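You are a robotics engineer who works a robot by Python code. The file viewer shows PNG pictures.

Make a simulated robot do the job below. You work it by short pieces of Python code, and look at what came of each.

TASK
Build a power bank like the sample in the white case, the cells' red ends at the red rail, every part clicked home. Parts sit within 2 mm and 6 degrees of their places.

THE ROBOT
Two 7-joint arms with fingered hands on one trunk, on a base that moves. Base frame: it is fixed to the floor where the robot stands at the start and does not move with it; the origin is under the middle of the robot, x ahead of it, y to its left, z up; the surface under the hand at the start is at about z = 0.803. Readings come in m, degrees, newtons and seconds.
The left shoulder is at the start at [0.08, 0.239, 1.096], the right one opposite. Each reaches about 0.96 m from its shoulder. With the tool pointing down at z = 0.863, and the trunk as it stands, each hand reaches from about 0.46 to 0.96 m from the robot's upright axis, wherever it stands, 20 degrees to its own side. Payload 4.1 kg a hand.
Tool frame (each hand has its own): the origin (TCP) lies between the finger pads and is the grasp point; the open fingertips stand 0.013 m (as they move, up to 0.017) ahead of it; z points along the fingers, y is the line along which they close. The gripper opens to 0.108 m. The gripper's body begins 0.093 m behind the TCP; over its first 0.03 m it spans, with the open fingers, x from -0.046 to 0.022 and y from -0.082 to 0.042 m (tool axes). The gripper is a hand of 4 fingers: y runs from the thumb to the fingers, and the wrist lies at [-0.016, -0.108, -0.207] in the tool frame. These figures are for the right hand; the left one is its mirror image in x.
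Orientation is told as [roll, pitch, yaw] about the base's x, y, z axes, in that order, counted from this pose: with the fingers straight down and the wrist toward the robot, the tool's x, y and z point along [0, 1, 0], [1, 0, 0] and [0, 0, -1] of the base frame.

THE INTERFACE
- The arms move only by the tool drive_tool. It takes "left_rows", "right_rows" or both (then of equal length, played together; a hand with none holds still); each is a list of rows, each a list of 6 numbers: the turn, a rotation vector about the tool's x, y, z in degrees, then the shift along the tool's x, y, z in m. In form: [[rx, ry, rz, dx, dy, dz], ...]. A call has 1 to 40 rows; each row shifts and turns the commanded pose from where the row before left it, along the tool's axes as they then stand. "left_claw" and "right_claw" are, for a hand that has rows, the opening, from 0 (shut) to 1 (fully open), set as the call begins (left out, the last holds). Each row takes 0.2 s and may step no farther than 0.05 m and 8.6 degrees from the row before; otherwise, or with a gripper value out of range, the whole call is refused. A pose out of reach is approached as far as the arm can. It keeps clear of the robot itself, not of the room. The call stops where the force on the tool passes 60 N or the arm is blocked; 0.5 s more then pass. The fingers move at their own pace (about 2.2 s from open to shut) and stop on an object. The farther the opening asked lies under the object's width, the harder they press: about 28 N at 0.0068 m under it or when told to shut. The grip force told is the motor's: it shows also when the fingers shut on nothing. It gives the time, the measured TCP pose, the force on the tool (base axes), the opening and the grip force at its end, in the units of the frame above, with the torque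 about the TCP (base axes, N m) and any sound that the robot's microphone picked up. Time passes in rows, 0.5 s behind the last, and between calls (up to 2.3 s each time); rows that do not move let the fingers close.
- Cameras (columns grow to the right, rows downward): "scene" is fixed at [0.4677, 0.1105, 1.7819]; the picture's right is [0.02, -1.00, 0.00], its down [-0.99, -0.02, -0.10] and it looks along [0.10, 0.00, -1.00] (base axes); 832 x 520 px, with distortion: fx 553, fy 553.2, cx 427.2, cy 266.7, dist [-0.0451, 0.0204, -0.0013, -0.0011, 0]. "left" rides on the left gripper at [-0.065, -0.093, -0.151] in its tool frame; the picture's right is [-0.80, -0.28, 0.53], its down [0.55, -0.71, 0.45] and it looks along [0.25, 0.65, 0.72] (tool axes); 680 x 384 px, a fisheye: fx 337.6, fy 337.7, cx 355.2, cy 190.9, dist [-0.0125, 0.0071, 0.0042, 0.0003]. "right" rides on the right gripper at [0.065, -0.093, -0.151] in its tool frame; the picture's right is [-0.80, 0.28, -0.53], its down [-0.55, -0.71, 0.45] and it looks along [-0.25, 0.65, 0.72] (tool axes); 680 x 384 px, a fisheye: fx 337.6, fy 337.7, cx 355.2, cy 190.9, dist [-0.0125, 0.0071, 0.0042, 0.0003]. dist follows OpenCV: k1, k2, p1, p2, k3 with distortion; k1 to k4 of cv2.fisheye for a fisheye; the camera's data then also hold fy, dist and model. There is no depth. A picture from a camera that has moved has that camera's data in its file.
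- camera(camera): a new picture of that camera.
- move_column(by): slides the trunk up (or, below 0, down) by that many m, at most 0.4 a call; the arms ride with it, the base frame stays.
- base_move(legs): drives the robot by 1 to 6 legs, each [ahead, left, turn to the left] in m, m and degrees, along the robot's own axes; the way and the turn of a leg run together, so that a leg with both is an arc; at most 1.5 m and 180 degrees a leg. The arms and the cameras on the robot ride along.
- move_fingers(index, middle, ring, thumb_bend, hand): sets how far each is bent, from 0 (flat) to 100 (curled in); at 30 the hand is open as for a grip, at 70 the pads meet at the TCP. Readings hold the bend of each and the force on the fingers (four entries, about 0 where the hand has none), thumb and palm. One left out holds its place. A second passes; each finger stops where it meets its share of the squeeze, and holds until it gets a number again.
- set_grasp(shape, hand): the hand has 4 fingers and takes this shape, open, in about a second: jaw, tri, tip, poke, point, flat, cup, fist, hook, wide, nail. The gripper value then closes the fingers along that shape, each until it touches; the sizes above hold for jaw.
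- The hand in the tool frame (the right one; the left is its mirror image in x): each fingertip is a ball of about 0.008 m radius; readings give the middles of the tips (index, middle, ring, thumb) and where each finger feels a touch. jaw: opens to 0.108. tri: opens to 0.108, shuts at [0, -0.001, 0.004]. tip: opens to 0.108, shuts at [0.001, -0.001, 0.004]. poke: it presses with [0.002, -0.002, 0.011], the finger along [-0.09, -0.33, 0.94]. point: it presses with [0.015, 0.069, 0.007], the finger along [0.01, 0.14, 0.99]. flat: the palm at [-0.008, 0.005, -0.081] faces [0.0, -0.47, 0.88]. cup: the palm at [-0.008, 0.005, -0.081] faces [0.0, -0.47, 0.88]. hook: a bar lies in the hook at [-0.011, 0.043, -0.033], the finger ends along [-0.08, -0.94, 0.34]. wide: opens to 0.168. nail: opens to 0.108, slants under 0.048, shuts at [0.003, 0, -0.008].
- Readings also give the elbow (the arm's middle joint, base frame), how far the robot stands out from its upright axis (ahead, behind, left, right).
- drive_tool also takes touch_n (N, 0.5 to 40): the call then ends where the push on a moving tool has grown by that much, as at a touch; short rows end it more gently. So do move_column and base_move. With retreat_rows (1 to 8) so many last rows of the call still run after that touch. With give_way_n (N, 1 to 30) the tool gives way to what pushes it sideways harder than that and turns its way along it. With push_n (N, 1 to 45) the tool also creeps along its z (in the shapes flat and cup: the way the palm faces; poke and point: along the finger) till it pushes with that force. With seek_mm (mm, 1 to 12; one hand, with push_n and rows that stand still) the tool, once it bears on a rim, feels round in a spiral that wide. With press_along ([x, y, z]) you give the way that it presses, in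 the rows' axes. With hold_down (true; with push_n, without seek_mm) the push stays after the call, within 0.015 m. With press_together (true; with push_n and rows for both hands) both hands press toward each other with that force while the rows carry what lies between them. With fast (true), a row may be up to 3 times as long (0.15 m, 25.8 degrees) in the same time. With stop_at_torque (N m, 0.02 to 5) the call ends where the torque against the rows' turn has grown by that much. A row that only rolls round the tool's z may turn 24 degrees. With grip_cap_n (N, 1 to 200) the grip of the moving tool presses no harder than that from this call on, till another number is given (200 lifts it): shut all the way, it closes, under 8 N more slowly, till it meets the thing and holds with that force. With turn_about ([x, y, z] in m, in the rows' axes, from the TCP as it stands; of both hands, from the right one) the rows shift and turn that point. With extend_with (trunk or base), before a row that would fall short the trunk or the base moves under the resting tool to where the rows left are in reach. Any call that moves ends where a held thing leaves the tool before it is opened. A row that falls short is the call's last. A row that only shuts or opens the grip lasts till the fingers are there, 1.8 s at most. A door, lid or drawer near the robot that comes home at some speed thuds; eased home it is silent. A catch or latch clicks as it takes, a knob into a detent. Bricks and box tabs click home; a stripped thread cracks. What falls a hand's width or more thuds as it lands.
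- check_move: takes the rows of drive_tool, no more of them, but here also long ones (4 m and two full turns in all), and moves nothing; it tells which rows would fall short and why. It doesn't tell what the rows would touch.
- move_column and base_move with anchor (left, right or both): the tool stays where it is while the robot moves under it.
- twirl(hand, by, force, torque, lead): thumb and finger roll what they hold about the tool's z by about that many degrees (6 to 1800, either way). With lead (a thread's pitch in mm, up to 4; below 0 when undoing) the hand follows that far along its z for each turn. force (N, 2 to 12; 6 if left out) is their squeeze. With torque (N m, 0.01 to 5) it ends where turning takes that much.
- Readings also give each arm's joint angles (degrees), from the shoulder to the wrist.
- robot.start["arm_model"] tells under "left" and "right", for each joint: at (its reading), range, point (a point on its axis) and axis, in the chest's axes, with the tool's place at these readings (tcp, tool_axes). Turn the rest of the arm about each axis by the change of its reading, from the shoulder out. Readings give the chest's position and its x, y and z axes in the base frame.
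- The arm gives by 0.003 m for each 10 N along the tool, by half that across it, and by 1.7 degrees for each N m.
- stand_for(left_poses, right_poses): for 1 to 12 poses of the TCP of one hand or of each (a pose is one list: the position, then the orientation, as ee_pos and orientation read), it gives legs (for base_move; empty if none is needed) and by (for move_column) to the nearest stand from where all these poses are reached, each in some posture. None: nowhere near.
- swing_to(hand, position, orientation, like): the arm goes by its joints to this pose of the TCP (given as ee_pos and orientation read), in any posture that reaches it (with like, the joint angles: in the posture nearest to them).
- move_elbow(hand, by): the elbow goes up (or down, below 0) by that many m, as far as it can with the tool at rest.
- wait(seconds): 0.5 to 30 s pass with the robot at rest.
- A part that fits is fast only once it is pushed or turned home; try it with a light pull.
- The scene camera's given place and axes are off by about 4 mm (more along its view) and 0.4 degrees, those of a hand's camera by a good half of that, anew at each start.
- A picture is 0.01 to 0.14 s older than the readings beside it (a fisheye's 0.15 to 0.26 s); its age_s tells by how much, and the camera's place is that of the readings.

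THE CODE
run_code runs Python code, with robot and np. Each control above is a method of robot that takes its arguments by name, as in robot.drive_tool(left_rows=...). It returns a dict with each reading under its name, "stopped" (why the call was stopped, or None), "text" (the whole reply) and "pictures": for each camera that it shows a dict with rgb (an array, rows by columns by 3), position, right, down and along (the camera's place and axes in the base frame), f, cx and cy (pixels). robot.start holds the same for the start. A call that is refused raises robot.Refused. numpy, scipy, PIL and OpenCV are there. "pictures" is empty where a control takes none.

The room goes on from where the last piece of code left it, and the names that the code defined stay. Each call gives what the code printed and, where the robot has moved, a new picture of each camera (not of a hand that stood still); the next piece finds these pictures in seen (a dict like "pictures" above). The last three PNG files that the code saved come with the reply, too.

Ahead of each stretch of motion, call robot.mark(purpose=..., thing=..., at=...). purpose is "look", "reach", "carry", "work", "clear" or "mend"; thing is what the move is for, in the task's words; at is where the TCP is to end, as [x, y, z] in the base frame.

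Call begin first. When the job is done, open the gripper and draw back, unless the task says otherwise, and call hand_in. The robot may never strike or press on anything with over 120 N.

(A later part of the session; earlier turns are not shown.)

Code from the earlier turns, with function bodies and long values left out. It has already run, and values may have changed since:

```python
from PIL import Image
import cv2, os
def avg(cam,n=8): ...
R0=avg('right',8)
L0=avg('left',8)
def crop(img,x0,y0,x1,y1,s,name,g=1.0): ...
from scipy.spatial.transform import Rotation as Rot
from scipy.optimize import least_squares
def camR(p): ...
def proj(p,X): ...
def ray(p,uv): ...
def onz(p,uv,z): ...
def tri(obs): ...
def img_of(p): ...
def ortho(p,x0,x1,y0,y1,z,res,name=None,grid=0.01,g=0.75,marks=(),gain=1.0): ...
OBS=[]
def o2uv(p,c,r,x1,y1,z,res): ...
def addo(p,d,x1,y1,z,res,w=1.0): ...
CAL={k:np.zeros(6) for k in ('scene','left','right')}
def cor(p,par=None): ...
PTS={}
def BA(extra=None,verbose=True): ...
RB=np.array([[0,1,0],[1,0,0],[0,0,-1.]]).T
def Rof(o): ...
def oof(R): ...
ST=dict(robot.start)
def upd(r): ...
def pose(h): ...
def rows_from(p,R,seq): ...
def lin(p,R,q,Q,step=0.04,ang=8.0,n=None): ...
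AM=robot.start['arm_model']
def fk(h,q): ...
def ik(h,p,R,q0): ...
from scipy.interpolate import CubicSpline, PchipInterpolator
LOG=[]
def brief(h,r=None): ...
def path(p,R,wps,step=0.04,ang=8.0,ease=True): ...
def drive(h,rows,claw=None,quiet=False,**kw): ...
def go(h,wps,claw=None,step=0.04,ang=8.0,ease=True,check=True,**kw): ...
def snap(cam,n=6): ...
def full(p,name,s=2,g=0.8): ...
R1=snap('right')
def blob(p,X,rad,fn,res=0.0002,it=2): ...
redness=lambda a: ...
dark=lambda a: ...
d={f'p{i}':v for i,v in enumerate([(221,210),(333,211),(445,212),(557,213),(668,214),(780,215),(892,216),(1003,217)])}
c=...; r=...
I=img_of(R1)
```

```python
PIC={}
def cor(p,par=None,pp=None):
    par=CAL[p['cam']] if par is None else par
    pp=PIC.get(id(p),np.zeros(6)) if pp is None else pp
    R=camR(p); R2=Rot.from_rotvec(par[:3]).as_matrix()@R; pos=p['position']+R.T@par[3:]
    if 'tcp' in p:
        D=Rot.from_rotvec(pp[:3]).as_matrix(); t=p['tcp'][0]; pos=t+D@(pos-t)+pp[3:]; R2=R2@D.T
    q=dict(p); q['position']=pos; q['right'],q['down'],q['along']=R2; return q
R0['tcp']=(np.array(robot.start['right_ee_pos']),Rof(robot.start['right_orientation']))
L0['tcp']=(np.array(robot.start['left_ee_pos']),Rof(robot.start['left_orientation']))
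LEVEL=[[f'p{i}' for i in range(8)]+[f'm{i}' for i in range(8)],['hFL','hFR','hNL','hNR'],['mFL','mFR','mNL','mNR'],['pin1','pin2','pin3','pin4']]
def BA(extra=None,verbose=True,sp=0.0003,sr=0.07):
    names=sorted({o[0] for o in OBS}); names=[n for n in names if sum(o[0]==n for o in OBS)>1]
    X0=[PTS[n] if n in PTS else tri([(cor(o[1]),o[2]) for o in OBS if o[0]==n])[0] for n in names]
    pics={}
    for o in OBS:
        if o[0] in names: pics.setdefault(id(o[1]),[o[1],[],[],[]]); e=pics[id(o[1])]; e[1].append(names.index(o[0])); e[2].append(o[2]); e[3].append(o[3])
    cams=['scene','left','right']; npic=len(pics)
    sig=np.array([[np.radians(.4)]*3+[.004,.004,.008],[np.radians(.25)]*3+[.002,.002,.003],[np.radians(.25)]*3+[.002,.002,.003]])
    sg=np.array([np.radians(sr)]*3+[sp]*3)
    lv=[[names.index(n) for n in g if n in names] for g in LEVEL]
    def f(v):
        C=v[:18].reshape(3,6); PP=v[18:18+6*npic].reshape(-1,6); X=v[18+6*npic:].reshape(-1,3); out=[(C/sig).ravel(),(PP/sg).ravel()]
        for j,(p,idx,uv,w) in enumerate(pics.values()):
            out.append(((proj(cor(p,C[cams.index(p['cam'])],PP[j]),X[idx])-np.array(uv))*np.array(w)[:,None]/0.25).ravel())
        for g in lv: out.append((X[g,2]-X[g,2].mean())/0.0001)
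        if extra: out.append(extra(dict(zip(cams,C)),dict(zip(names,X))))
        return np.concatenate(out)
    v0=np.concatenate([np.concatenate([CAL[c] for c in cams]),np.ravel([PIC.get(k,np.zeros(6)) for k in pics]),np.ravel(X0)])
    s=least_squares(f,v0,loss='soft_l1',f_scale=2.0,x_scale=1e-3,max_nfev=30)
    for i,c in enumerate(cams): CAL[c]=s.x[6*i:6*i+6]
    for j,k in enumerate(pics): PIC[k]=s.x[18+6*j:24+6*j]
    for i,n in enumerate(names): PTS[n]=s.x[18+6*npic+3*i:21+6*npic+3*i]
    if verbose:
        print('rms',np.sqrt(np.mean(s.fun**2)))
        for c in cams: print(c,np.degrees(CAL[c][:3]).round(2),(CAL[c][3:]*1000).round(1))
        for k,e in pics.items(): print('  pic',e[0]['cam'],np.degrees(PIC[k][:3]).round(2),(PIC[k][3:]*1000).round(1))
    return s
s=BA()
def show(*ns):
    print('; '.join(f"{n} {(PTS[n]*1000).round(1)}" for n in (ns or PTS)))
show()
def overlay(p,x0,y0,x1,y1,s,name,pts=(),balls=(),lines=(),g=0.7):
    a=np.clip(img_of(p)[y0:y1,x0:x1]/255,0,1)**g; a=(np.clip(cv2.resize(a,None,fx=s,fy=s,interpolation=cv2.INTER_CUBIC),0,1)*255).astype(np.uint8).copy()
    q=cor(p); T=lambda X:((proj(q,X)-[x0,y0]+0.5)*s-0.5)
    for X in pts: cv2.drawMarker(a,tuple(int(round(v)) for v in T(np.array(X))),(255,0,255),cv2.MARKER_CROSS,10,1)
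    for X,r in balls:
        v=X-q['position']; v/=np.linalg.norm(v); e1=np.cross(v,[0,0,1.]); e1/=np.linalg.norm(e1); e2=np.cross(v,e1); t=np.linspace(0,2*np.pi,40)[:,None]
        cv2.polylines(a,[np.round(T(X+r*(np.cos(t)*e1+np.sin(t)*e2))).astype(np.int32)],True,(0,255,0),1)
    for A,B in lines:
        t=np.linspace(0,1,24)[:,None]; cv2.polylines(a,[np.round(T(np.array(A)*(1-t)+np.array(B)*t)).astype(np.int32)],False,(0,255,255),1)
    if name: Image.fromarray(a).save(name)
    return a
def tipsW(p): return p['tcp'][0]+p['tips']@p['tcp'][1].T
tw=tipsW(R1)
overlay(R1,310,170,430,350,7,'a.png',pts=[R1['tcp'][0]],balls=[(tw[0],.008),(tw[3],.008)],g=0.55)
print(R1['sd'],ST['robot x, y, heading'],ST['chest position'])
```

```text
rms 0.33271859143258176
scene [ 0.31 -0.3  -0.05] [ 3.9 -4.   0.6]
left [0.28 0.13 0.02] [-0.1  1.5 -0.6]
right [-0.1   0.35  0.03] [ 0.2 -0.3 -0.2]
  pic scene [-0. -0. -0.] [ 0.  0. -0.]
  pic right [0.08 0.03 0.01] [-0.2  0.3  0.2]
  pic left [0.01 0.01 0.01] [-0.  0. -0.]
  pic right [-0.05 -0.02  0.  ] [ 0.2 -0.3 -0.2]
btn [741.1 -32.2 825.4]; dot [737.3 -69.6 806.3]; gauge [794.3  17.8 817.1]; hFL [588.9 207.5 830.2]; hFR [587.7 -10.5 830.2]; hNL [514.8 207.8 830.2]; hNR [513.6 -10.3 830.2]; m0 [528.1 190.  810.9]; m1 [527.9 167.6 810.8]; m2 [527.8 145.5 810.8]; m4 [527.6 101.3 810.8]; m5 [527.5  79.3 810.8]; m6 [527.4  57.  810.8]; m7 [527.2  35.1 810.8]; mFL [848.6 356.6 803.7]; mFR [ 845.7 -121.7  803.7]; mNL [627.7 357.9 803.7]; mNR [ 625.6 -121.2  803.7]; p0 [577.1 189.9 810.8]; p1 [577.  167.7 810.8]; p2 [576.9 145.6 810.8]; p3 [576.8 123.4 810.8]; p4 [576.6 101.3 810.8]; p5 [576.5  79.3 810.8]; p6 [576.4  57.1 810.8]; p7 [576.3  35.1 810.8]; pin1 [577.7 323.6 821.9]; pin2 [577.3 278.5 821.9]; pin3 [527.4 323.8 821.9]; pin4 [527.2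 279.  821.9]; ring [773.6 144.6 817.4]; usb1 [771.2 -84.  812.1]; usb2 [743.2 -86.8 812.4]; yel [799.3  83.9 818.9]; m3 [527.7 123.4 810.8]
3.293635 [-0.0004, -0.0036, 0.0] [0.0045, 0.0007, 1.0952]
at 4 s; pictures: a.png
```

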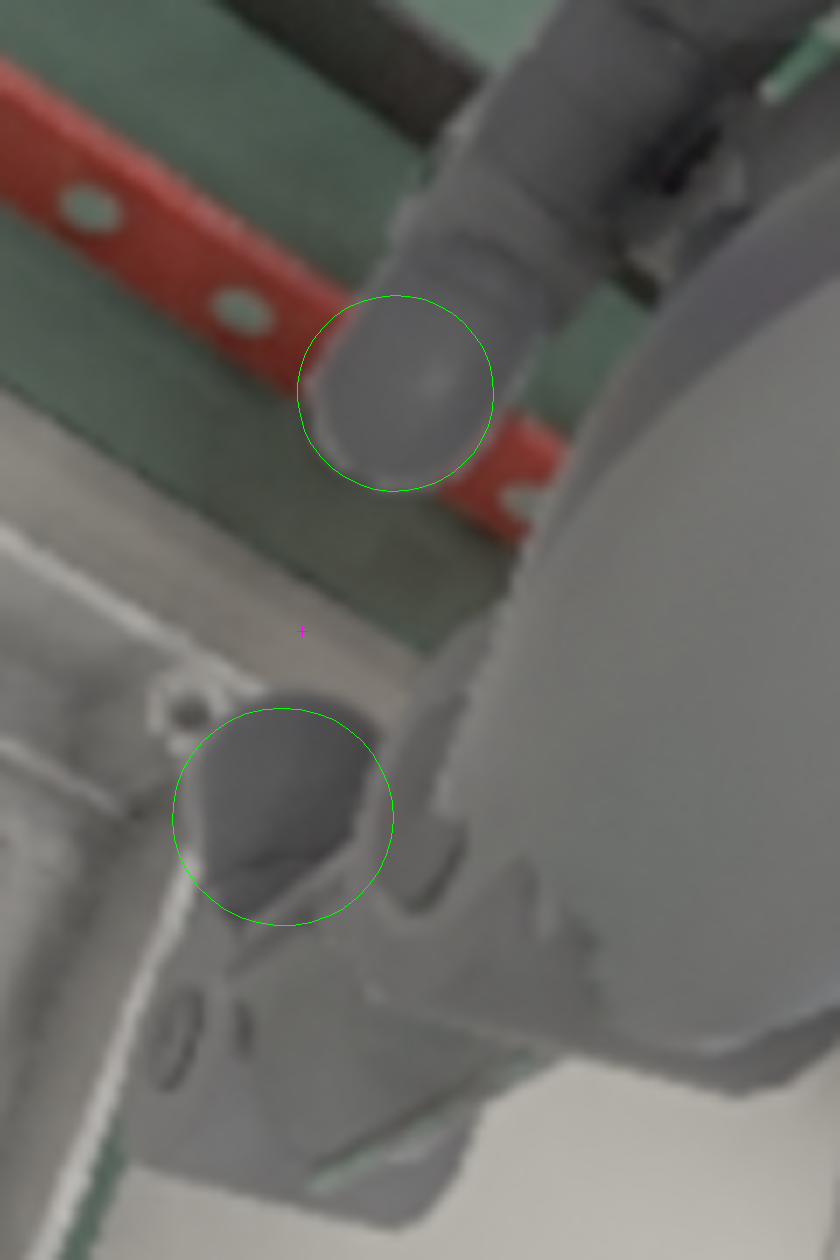

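```python
import matplotlib; matplotlib.use('Agg'); import matplotlib.pyplot as plt
def samp(p,X):
    uv=proj(cor(p),X).astype(np.float32); return cv2.remap(img_of(p).astype(np.float32),uv[...,0],uv[...,1],cv2.INTER_CUBIC)
CY=np.radians(-0.3); CO=np.array([.55125,.0986])
def cw(u,v,z):
    u,v,z=np.broadcast_arrays(np.asarray(u,float),np.asarray(v,float),np.asarray(z,float)); c,s_=np.cos(CY),np.sin(CY)
    return np.stack([CO[0]+c*u-s_*v,CO[1]+s_*u+c*v,z],-1)
def plane(p,O,e1,e2,a0,a1,b0,b1,res,name=None,g=0.8,gain=1.0,grid=0.005):
    """picture of a plane: columns a along e1 (right), rows b along e2 (up)"""
    A,B=np.meshgrid(np.arange(a0,a1,res),np.arange(b1,b0,-res))
    X=np.array(O)+A[...,None]*np.array(e1)+B[...,None]*np.array(e2)
    a=(np.clip(samp(p,X)*gain/255,0,1)**g*255).astype(np.uint8).copy()
    for b in np.arange(np.ceil(b0/grid)*grid,b1,grid):
        r=int(round((b1-b)/res)); cv2.putText(a,'%d'%round(b*1000),(2,r+4),0,0.38,(255,255,0),1)
        for aa in np.arange(np.ceil(a0/grid)*grid,a1,grid): cv2.circle(a,(int(round((aa-a0)/res)),r),1,(0,255,255),-1)
    for aa in np.arange(np.ceil(a0/grid)*grid,a1,grid*2): cv2.putText(a,'%d'%round(aa*1000),(int(round((aa-a0)/res))-10,12),0,0.38,(255,255,0),1)
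    if name: Image.fromarray(a).save(name)
    return a
def caseview(p,z,v0=-.125,v1=.125,u0=-.05,u1=.06,res=.00018,name=None,**k):
    # columns: -v (to the right), rows: u
    return plane(p,cw(0,0,z),cw(0,-1,z)-cw(0,0,z),cw(1,0,z)-cw(0,0,z),v0,v1,u0,u1,res,name,**k)
caseview(R1,.8188,name='a.png',g=1,gain=1.25)
caseview(R1,.8302,name='b.png',g=1,gain=1.25)
a=plane(R1,(.644,0,0),(0,-1,0),(0,0,1),-.08,.12,.795,.84,.00015)
b=plane(L0,(.644,0,0),(0,-1,0),(0,0,1),-.08,.12,.795,.84,.00015)
c=plane(R0,(.644,0,0),(0,-1,0),(0,0,1),-.08,.12,.795,.84,.00015)
Image.fromarray(np.vstack([a,b,c])).save('c.png')
```

```text
Traceback (most recent call last):
  File "code10", line 2, in <module>
    import matplotlib; matplotlib.use('Agg'); import matplotlib.pyplot as plt
    ^^^^^^^^^^^^^^^^^
ModuleNotFoundError: No module named 'matplotlib'
at 4 s; pictures: none, as the robot has not moved
```

```python
def samp(p,X):
    uv=proj(cor(p),X).astype(np.float32); return cv2.remap(img_of(p).astype(np.float32),uv[...,0],uv[...,1],cv2.INTER_CUBIC)
CY=np.radians(-0.3); CO=np.array([.55125,.0986])
def cw(u,v,z):
    u,v,z=np.broadcast_arrays(np.asarray(u,float),np.asarray(v,float),np.asarray(z,float)); c,s_=np.cos(CY),np.sin(CY)
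    return np.stack([CO[0]+c*u-s_*v,CO[1]+s_*u+c*v,z],-1)
def plane(p,O,e1,e2,a0,a1,b0,b1,res,name=None,g=0.8,gain=1.0,grid=0.005):
    A,B=np.meshgrid(np.arange(a0,a1,res),np.arange(b1,b0,-res))
    X=np.array(O)+A[...,None]*np.array(e1)+B[...,None]*np.array(e2)
    a=(np.clip(samp(p,X)*gain/255,0,1)**g*255).astype(np.uint8).copy()
    for b in np.arange(np.ceil(b0/grid)*grid,b1,grid):
        r=int(round((b1-b)/res)); cv2.putText(a,'%d'%round(b*1000),(2,r+4),0,0.38,(255,255,0),1)
        for aa in np.arange(np.ceil(a0/grid)*grid,a1,grid): cv2.circle(a,(int(round((aa-a0)/res)),r),1,(0,255,255),-1)
    for aa in np.arange(np.ceil(a0/grid/2)*grid*2,a1,grid*2): cv2.putText(a,'%d'%round(aa*1000),(int(round((aa-a0)/res))-10,12),0,0.38,(255,255,0),1)
    if name: Image.fromarray(a).save(name)
    return a
def caseview(p,z,v0=-.125,v1=.125,u0=-.05,u1=.06,res=.00018,name=None,**k):
    return plane(p,cw(0,0,z),cw(0,-1,z)-cw(0,0,z),cw(1,0,z)-cw(0,0,z),v0,v1,u0,u1,res,name,**k)
caseview(R1,.8188,name='a.png',g=1,gain=1.25)
caseview(R1,.8302,name='b.png',g=1,gain=1.25)
a=plane(R1,(.644,0,0),(0,-1,0),(0,0,1),-.08,.12,.795,.84,.00015)
b=plane(L0,(.644,0,0),(0,-1,0),(0,0,1),-.08,.12,.795,.84,.00015)
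c=plane(R0,(.644,0,0),(0,-1,0),(0,0,1),-.08,.12,.795,.84,.00015)
Image.fromarray(np.vstack([a,b,c])).save('c.png')
```

```text
at 4 s; pictures: a.png, b.png, c.png
```

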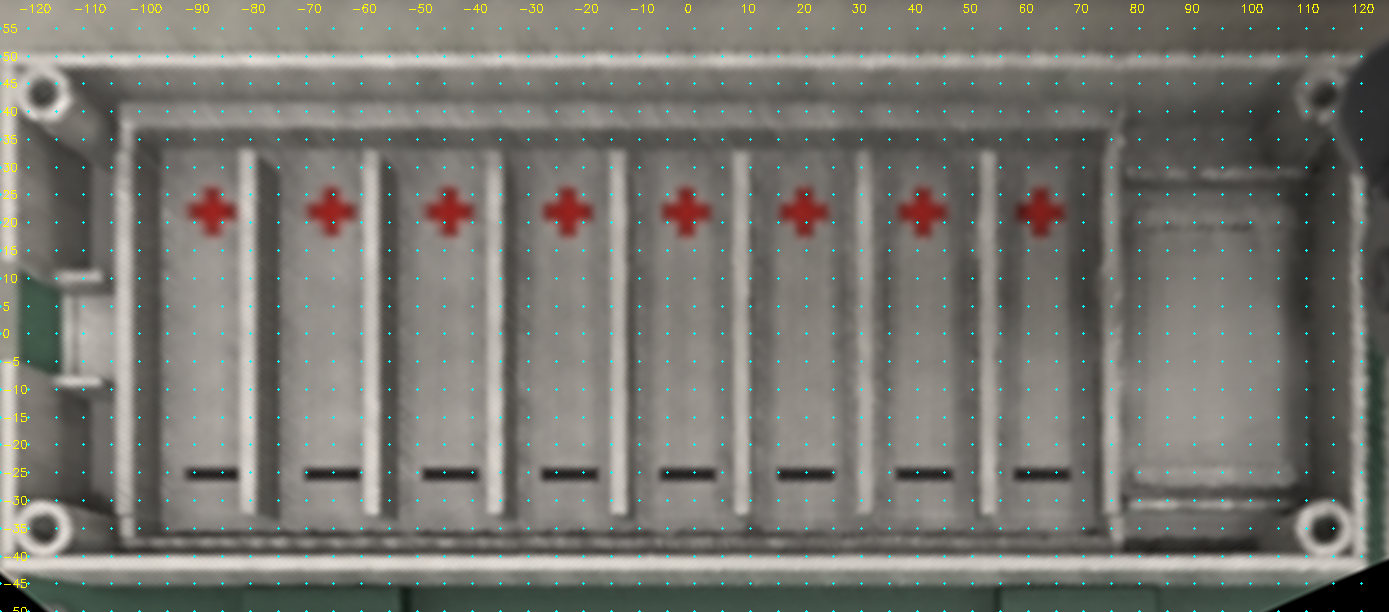

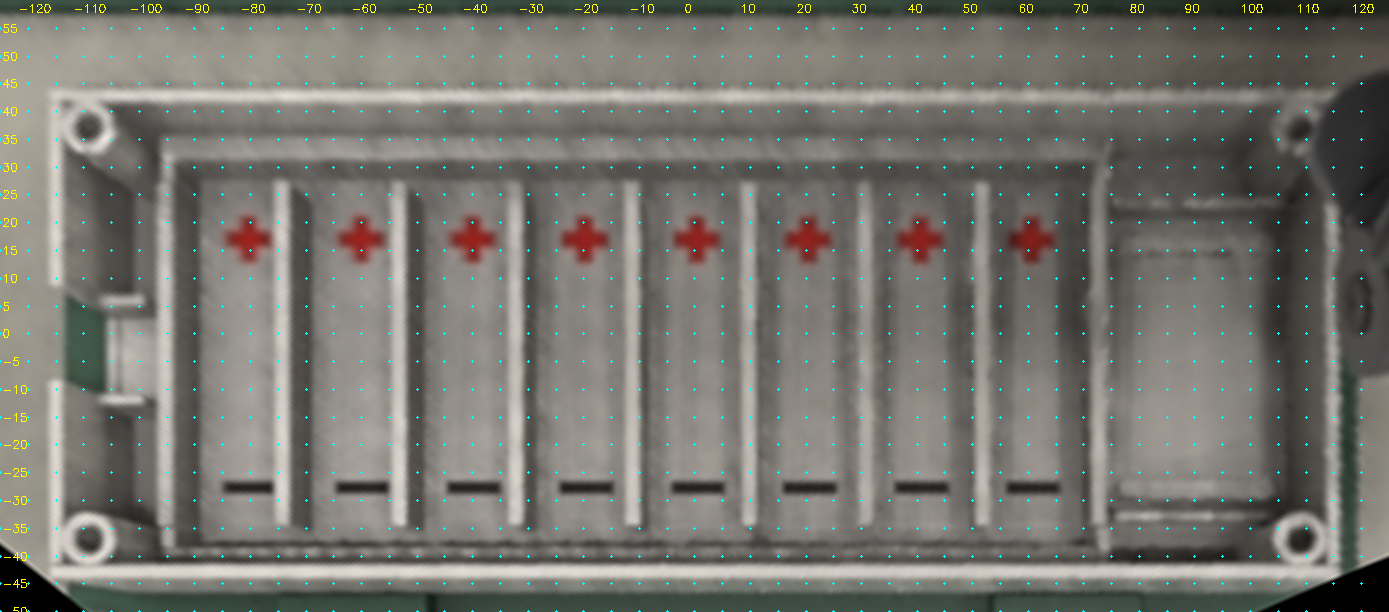

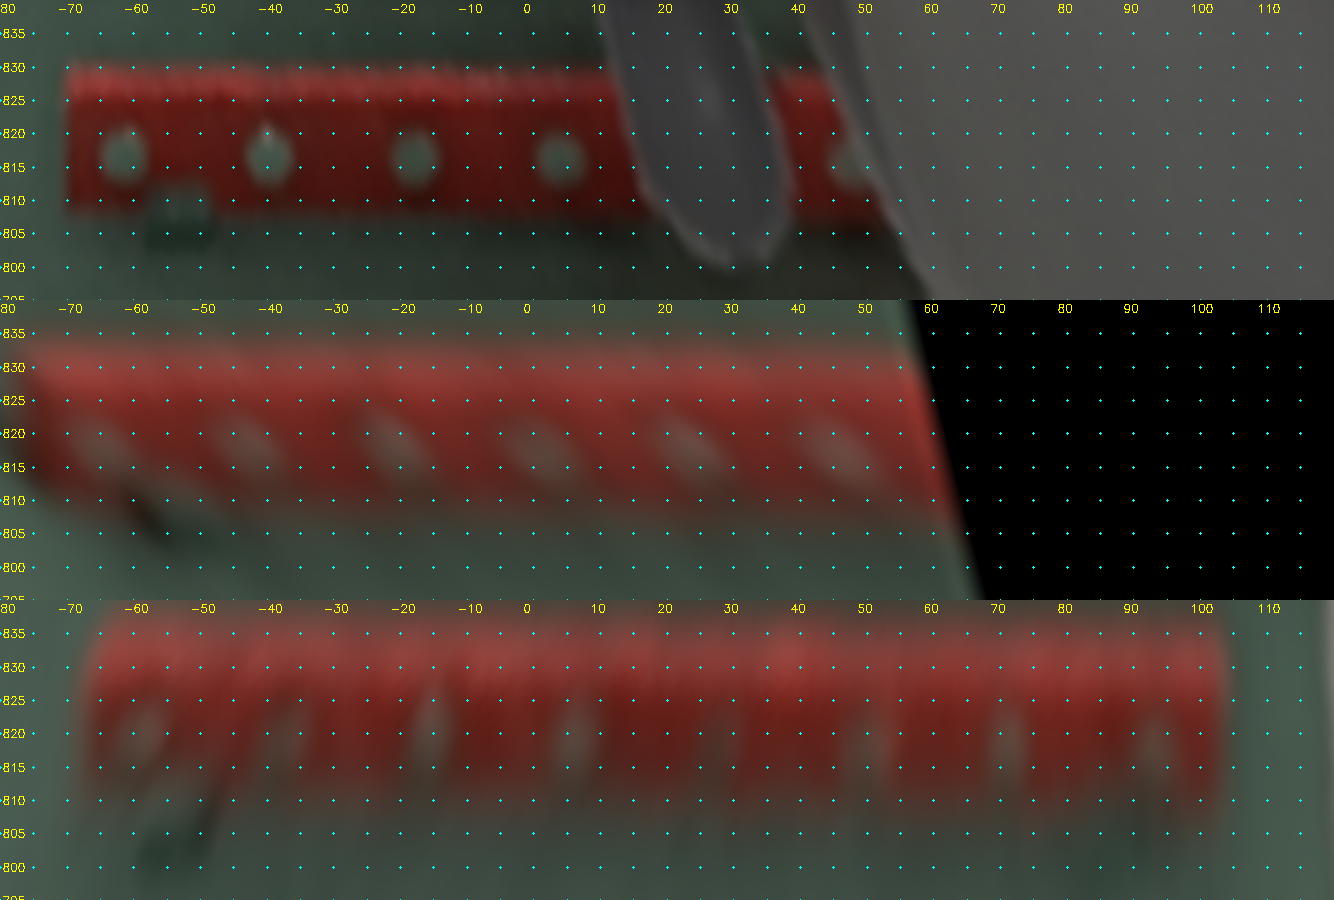

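```python
r=go('right',[((0.647,-0.030,0.840),(0,0,-0.3))],claw=0.17)
R2=snap('right'); print(R2['tips'])
def autoadd(p,names=None,verbose=False):
    q=cor(p); n=0
    for k in (names or [k for k in PTS if k[0] in 'pmh' and k[:2] not in('mF','mN','pi')]):
        X=PTS[k]; uv0=proj(q,X)
        if not(12<uv0[0]<668 and 12<uv0[1]<372): continue
        if k[0]=='p': uv,Y=blob(p,X,.007,redness,it=3)
        elif k[0]=='m': uv,Y=blob(p,X,.006,dark,it=3)
        else: uv,Y=blob(p,X,.0036,dark,it=3)
        if verbose: print(k,((Y-X)*1000).round(2),uv.round(1))
        if np.linalg.norm(Y-X)<.0025: OBS.append((k,p,uv,1.0)); n+=1
    return n
full(R2,'a.png')
overlay(R2,0,0,680,384,2,'b.png',pts=list(PTS.values()))
a=plane(R1,(.646,0,0),(0,-1,0),(0,0,1),-.08,.06,.795,.835,.0001)
b=plane(R2,(.646,0,0),(0,-1,0),(0,0,1),-.08,.06,.795,.835,.0001)
Image.fromarray(np.vstack([a,b])).save('c.png')
```

```text
t=5.4 right pos [647.8 -31.1 839.6] ori [0.3, 0.0, -0.4] F [0.5, 0.8, -1.1] T [0.03, -0.01, -0.03] w 0.0161 grip 0.0 ff [0.0, 0.0, 0.0, 0.0, 0.0, 0.1] stopped None
   | right joints allow a turn about the tool's z of: [300.0, -50.0]
[[ 0.0017  0.016  -0.007 ]
 [-0.0095 -0.0039 -0.0513]
 [-0.0272 -0.0079 -0.0597]
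 [ 0.0002 -0.017  -0.0085]]
at 5 s; pictures: scene, right, a.png, b.png, c.png
```

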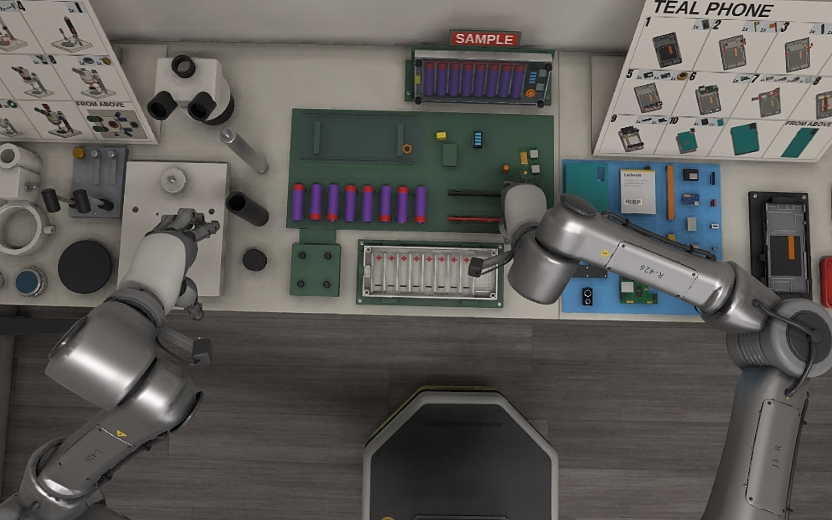

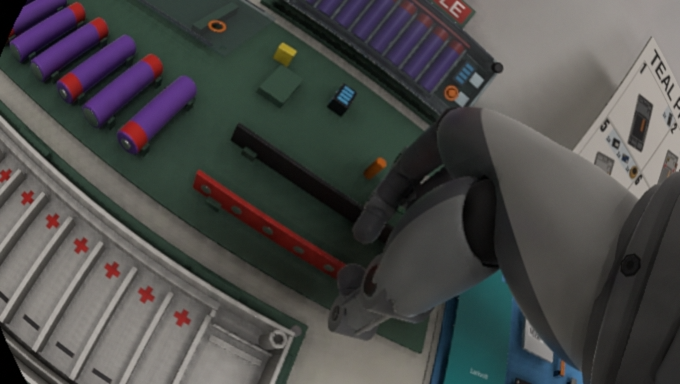

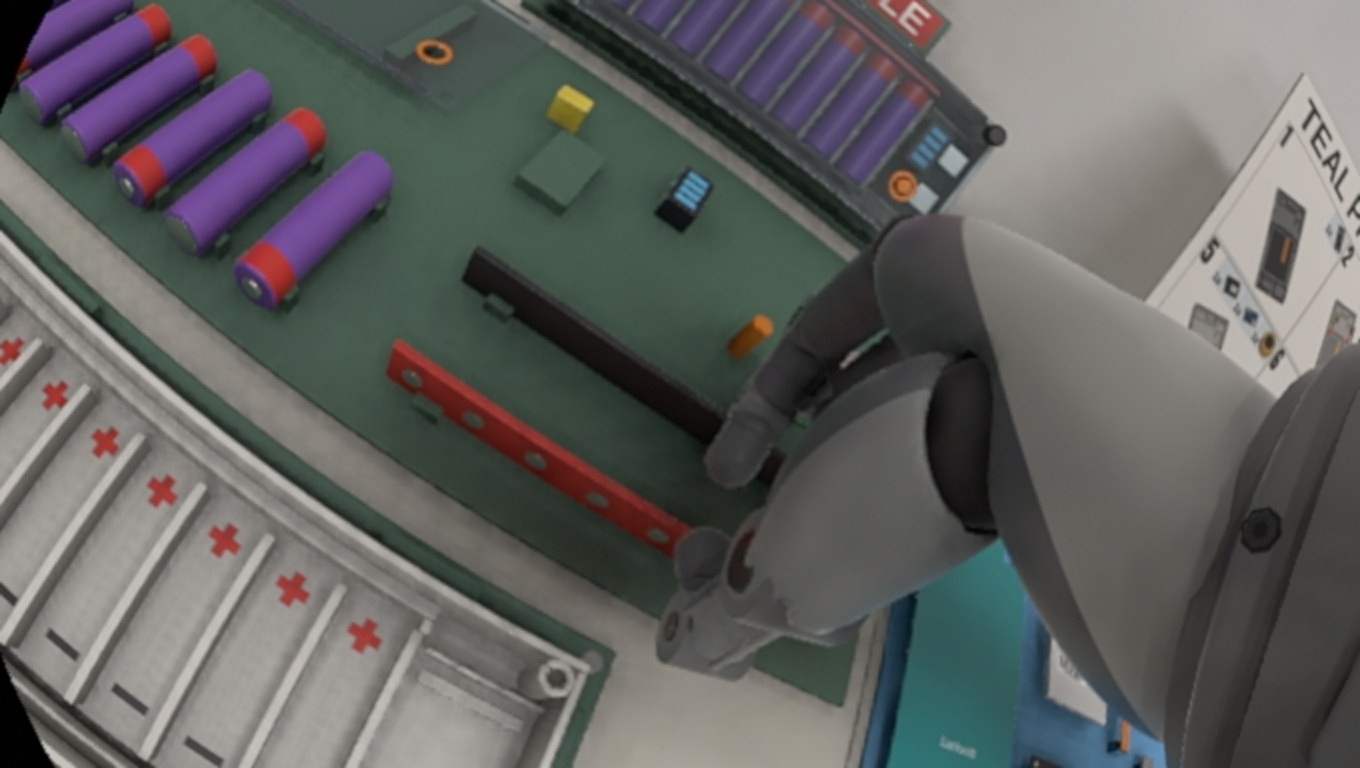

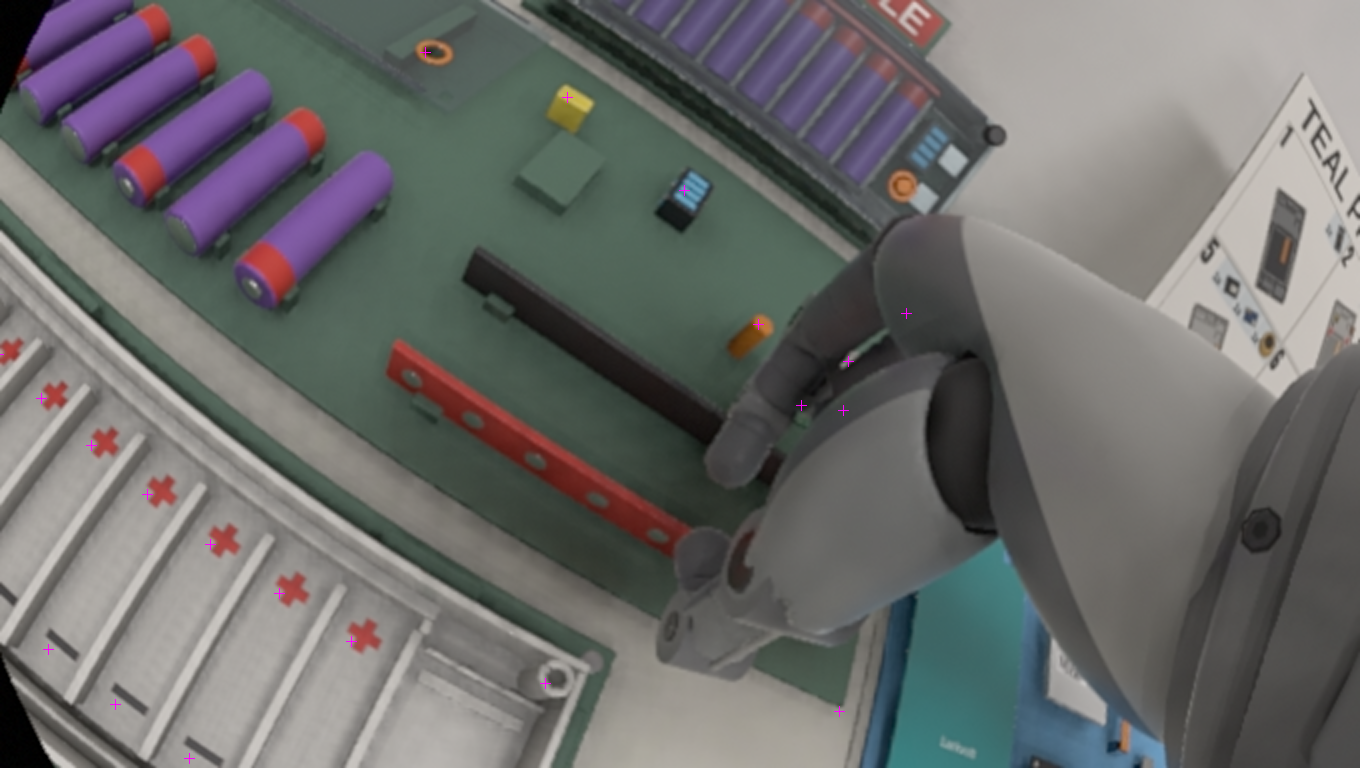

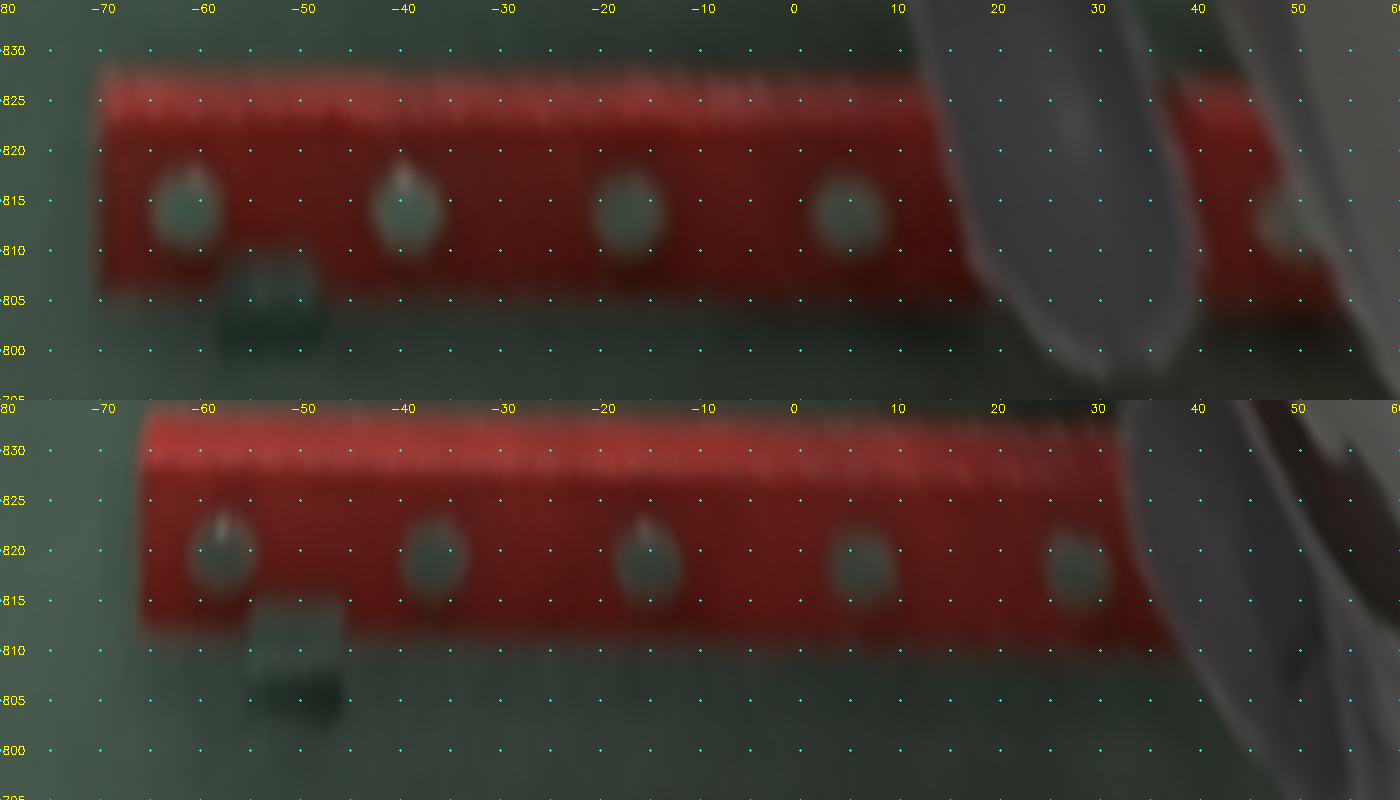

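```python
ims=[]
for i in range(4):
    r=robot.camera(camera='right'); p=r['pictures']['right']; ims.append(p['rgb'].astype(np.float32))
    print(p['position'],p['right'],p['along'],p['age_s'],list(r.keys()), ims[-1].mean())
p=seen['right']; print('seen',p['position'],p['right'],p['along'],p['age_s'])
print('R2',R2['position'],R2['right'],R2['along'])
for nm,P_ in (('R0',R0),('R1',R1),('R2',R2)):
    t,R=P_['tcp']; print(nm,R.T@(P_['position']-t),R.T@P_['right'],R.T@P_['along'])
g=lambda a:cv2.cvtColor(a.astype(np.float32),cv2.COLOR_RGB2GRAY)[:,:330].copy()
for a in ims+[seen['right']['rgb']]: print(cv2.phaseCorrelate(g(R2['f32']),g(a)))
Image.fromarray(np.clip(np.std(ims,0)*15,0,255).astype(np.uint8)).save('a.png')
```

```text
[0.5543 0.0327 0.9899] [ 0.2758 -0.8028  0.5286] [ 0.6486 -0.2503 -0.7188] 0.202 ['stopped', 'text', 'taken', 'pictures'] 83.98737
[0.5543 0.0327 0.9899] [ 0.2758 -0.8028  0.5286] [ 0.6486 -0.2503 -0.7188] 0.202 ['stopped', 'text', 'taken', 'pictures'] 83.14671
[0.5543 0.0327 0.9899] [ 0.2758 -0.8028  0.5286] [ 0.6486 -0.2503 -0.7188] 0.202 ['stopped', 'text', 'taken', 'pictures'] 75.84141
[0.5543 0.0327 0.9899] [ 0.2758 -0.8028  0.5286] [ 0.6486 -0.2503 -0.7188] 0.202 ['stopped', 'text', 'taken', 'pictures'] 76.843056
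seen [0.5543 0.0327 0.9899] [ 0.2758 -0.8028  0.5286] [ 0.6486 -0.2503 -0.7188] 0.202
R2 [0.5543 0.0327 0.9899] [ 0.2758 -0.8028  0.5286] [ 0.6486 -0.2503 -0.7188]
R0 [ 0.0638 -0.092  -0.1513] [-0.7966  0.2843 -0.5334] [-0.2493  0.6495  0.7184]
R1 [ 0.0648 -0.0931 -0.1514] [-0.7982  0.2847 -0.5309] [-0.2472  0.6488  0.7196]
R2 [ 0.0639 -0.0939 -0.15  ] [-0.7981  0.2814 -0.5328] [-0.2495  0.6503  0.7175]
((-0.0001557729154910703, -0.0018329608198257574), 1.0143791417280832)
((-0.004429433605224631, 0.0008953496574406472), 1.0133097990795419)
((0.002351962111049488, -0.007475349459781455), 1.0148642681263111)
((-0.0035125449072950232, 0.00232496720551012), 1.0147158570863581)
((0.002109862118430783, -0.005143961206528047), 1.0134886296810928)
at 5 s; pictures: a.png
```

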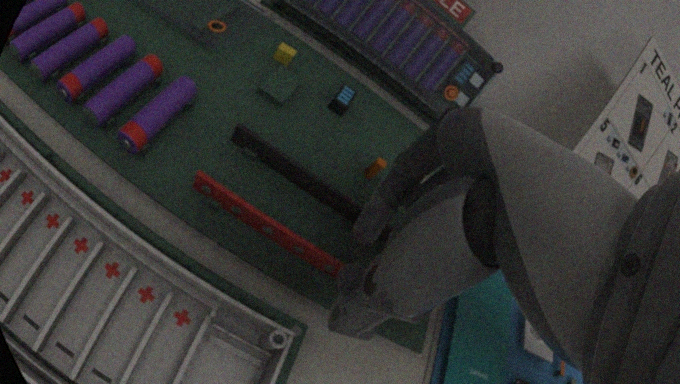

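```python
r=upd(robot.wait(seconds=0.5)); brief('right',r)
R2b=snap('right',4)
print(R2b['position'],R2b['right'],R2b['along'],R2b['age_s'],R2b['tips'])
print(cv2.phaseCorrelate(g(R2['f32']),g(R2b['f32'])))
t,R=R2b['tcp']; print(R.T@(R2b['position']-t),R.T@R2b['right'],R.T@R2b['along'])
print(fk('right',ST['right_joint angles'])[0],ST['chest position'],ST['robot x, y, heading'])
overlay(R2b,0,0,680,384,2,'b.png',pts=list(PTS.values()))
```

```text
t=5.9 right pos [647.5 -31.1 839.5] ori [0.3, -0.1, -0.4] F [-0.5, -0.8, 0.4] T [-0.02, -0.04, 0.0] w 0.017 grip 0.0 ff [0.1, 0.0, 0.1, 0.0, 0.0, 0.1] stopped None
[0.5558 0.0322 0.9899] [ 0.2771 -0.8022  0.529 ] [ 0.6495 -0.2493 -0.7184] 0.18 [[ 0.0017  0.016  -0.007 ]
 [-0.0095 -0.0039 -0.0513]
 [-0.0272 -0.0079 -0.0597]
 [ 0.0002 -0.017  -0.0085]]
((-4.511484815200305, 1.5250831530480582), 0.9037959370900084)
[ 0.0634 -0.0919 -0.1502] [-0.7975  0.2836 -0.5327] [-0.2485  0.65    0.7182]
[ 0.6438 -0.0319  0.8411] [0.0037, 0.0015, 1.0909] [-0.0004, -0.0036, 0.0]
at 6 s; pictures: scene, b.png
```

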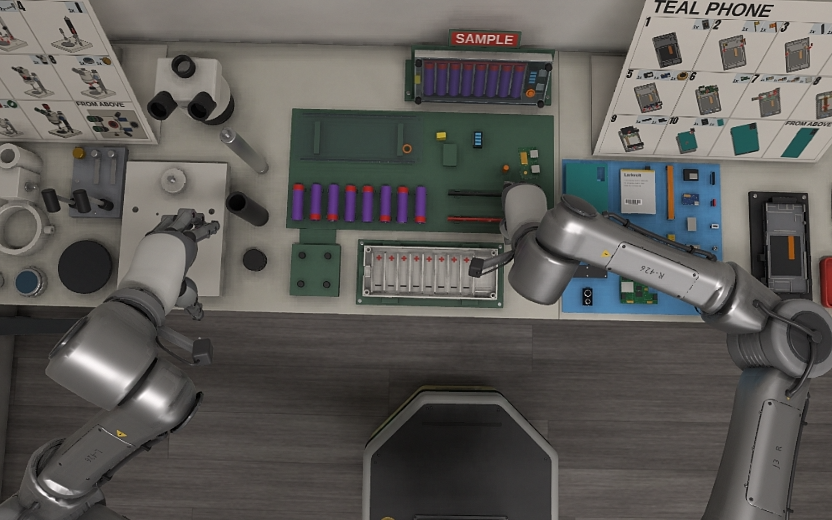

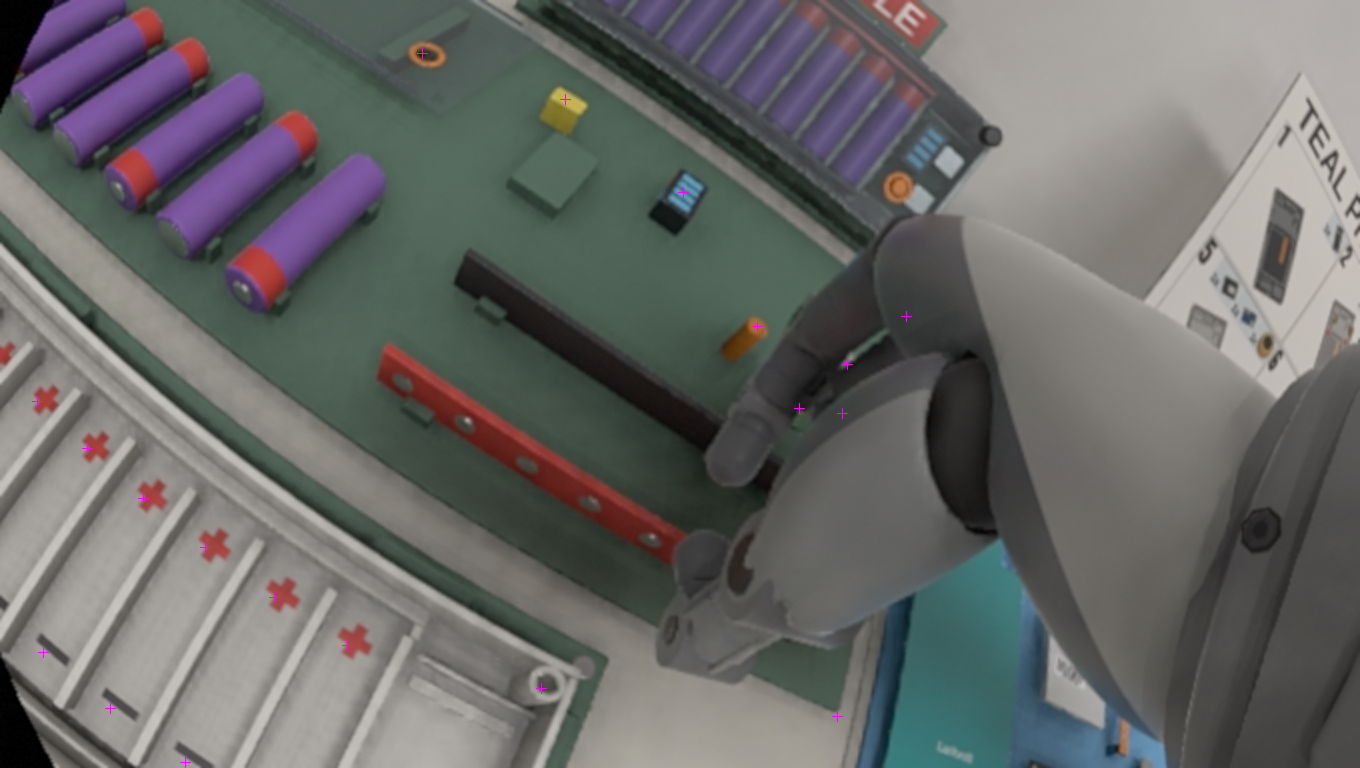

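```python
def _m(P_):
    t,R=P_['tcp']; return R.T@(P_['position']-t),camR(P_)@R
ms=[_m(x) for x in (R0,R1,R2,R2b)]
Mp=np.mean([m[0] for m in ms],0); u_,_,v_=np.linalg.svd(np.mean([m[1] for m in ms],0)); MR=u_@v_
print(Mp,MR,_m(L0))
Mp=np.array([.0646,-.093,-.151])
MOUNT={'right':(Mp,MR),'left':(Mp*[-1,1,1],np.diag([-1,1,1.])@MR@np.diag([-1,1,1.]))}
print(MOUNT['left'])
def remount(p):
    t,R=p['tcp']; m,M=MOUNT[p['cam']]; p['given']=(p['position'],camR(p)); p['position']=t+R@m; p['right'],p['down'],p['along']=M@R.T; return p
for x in (R0,L0,R1,R2,R2b): remount(x)
R1['loose']=15; R2['loose']=15
def snap(cam,n=4,settle=True):
    if settle: upd(robot.wait(seconds=0.5))
    q=avg(cam,n); q['cam']=cam
    if cam!='scene': q['tcp']=pose(cam); q['tips']=np.array(ST[cam+'_fingertips']); remount(q)
    return q
def BA(extra=None,verbose=True,sp=0.0003,sr=0.08):
    names=sorted({o[0] for o in OBS}); names=[n for n in names if sum(o[0]==n for o in OBS)>1]
    X0=[PTS[n] if n in PTS else tri([(cor(o[1]),o[2]) for o in OBS if o[0]==n])[0] for n in names]
    pics={}
    for o in OBS:
        if o[0] in names: pics.setdefault(id(o[1]),[o[1],[],[],[]]); e=pics[id(o[1])]; e[1].append(names.index(o[0])); e[2].append(o[2]); e[3].append(o[3])
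    cams=['scene','left','right']; npic=len(pics)
    sig=np.array([[np.radians(.4)]*3+[.004,.004,.008],[np.radians(.25)]*3+[.002,.002,.003],[np.radians(.25)]*3+[.002,.002,.003]])
    sg=np.array([[np.radians(sr)*min(3,e[0].get('loose',1))]*3+[sp*e[0].get('loose',1)]*3 for e in pics.values()])
    lv=[[names.index(n) for n in g if n in names] for g in LEVEL]; lv=[g for g in lv if len(g)>1]
    def f(v):
        C=v[:18].reshape(3,6); PP=v[18:18+6*npic].reshape(-1,6); X=v[18+6*npic:].reshape(-1,3); out=[(C/sig).ravel(),(PP/sg).ravel()]
        for j,(p,idx,uv,w) in enumerate(pics.values()):
            out.append(((proj(cor(p,C[cams.index(p['cam'])],PP[j]),X[idx])-np.array(uv))*np.array(w)[:,None]/0.25).ravel())
        for g in lv: out.append((X[g,2]-X[g,2].mean())/0.0001)
        if extra: out.append(extra(dict(zip(cams,C)),dict(zip(names,X))))
        return np.concatenate(out)
    v0=np.concatenate([np.concatenate([CAL[c] for c in cams]),np.ravel([PIC.get(k,np.zeros(6)) for k in pics]),np.ravel(X0)])
    s=least_squares(f,v0,loss='soft_l1',f_scale=2.0,x_scale=1e-3,max_nfev=25)
    for i,c in enumerate(cams): CAL[c]=s.x[6*i:6*i+6]
    for j,k in enumerate(pics): PIC[k]=s.x[18+6*j:24+6*j]
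    for i,n in enumerate(names): PTS[n]=s.x[18+6*npic+3*i:21+6*npic+3*i]
    if verbose:
        print('rms',np.sqrt(np.mean(s.fun**2)))
        for c in cams: print(c,np.degrees(CAL[c][:3]).round(2),(CAL[c][3:]*1000).round(1))
        for k,e in pics.items(): print('  pic',e[0]['cam'],np.degrees(PIC[k][:3]).round(2),(PIC[k][3:]*1000).round(1))
    return s
def pick(p,name,uv2,fn,rad,z,w=1.0,scale=2):
    X=onz(cor(p),(np.array(uv2,float)+.5)/scale-.5,z); uv,_=blob(p,X,rad,fn,it=3); OBS.append((name,p,uv,w)); return uv
for k,uv in dict(p2=(46,399),p3=(96,446),p4=(152,496),p5=(214,545),p6=(283,594),p7=(354,641)).items(): pick(R2b,k,uv,redness,.007,.8108)
for k,uv in dict(m4=(53,649),m5=(121,704)).items(): pick(R2b,k,uv,dark,.006,.8108)
pick(R2b,'hFR',(547,685),dark,.0034,.8302,.5)
orange=lambda a:(a[...,0]-a[...,2])/(a.sum(-1)+30)
pick(R2b,'ring',(427,55),orange,.012,.817); pick(R1,'ring',(540,86),orange,.012,.817)
cyan=lambda a:a[...,2]-a[...,0]*.5
pick(R2b,'gauge',(686,191),cyan,.016,.817,.5); pick(R1,'gauge',(741,205),cyan,.016,.817,.5)
OBS.append(('mNR',R2b,np.array([419,355.]),.4))
s=BA(); show()
a=plane(R1,(.647,0,0),(0,-1,0),(0,0,1),-.08,.06,.795,.835,.0001)
b=plane(R2b,(.647,0,0),(0,-1,0),(0,0,1),-.08,.06,.795,.835,.0001)
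Image.fromarray(np.vstack([a,b])).save('c.png')
```

```text
[ 0.064  -0.0927 -0.1507] [[-0.7976  0.2835 -0.5324]
 [-0.5496 -0.7054  0.4476]
 [-0.2487  0.6496  0.7184]] (array([-0.0652, -0.0937, -0.151 ]), array([[-0.7984, -0.2835,  0.5313],
       [ 0.5491, -0.7048,  0.4491],
       [ 0.2471,  0.6502,  0.7184]]))
(array([-0.0646, -0.093 , -0.151 ]), array([[-0.7976, -0.2835,  0.5324],
       [ 0.5496, -0.7054,  0.4476],
       [ 0.2487,  0.6496,  0.7184]]))
rms 0.25061017987225365
scene [ 0.11 -0.36 -0.22] [ 3.  -2.   1.4]
left [ 0.06  0.06 -0.01] [ 0.4  0.7 -0.1]
right [-0.08  0.07 -0.06] [-0.2 -0.7 -1. ]
  pic scene [ 0. -0.  0.] [0. 0. 0.]
  pic right [ 0.   -0.02  0.  ] [0.  0.1 0.1]
  pic left [ 0.01 -0.    0.  ] [-0.  0. -0.]
  pic right [ 0.09 -0.01  0.  ] [ 1.   0.2 -0.9]
  pic right [-0.    0.02  0.  ] [-0.  -0.1 -0. ]
btn [742.  -32.8 825.9]; dot [738.2 -70.2 806.7]; gauge [795.2  17.  818.1]; hFL [590.5 207.1 830.3]; hFR [588.6 -10.5 830.3]; hNL [516.4 207.6 830.3]; hNR [514.4 -10.  830.3]; m0 [529.8 189.8 811.1]; m1 [529.5 167.4 811.1]; m2 [529.3 145.4 811.1]; m4 [529.  101.3 811.1]; m5 [528.8  79.3 811.1]; m6 [528.5  57.1 811.1]; m7 [528.3  35.2 811.1]; mFL [851.  355.5 804. ]; mFR [ 846.8 -122.9  804. ]; mNL [629.8 357.3 804. ]; mNR [ 626.3 -121.4  804. ]; p0 [578.8 189.5 811.1]; p1 [578.6 167.4 811.1]; p2 [578.4 145.4 811.1]; p3 [578.2 123.2 811.1]; p4 [577.9 101.1 811.1]; p5 [577.8  79.1 811.1]; p6 [577.6  57.  811.1]; p7 [577.4  35.1 811.1]; pin1 [579.7 323.1 822.1]; pin2 [579.1 278.1 822.1]; pin3 [529.4 323.5 822.1]; pin4 [529.1 278.8 822.1]; ring [775.  143.9 817.7]; usb1 [771.9 -84.7 812.9]; usb2 [744.  -87.4 812.9]; yel [800.6  83.  819.5]; m3 [529.2 123.3 811.1]
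at 6 s; pictures: c.png
```

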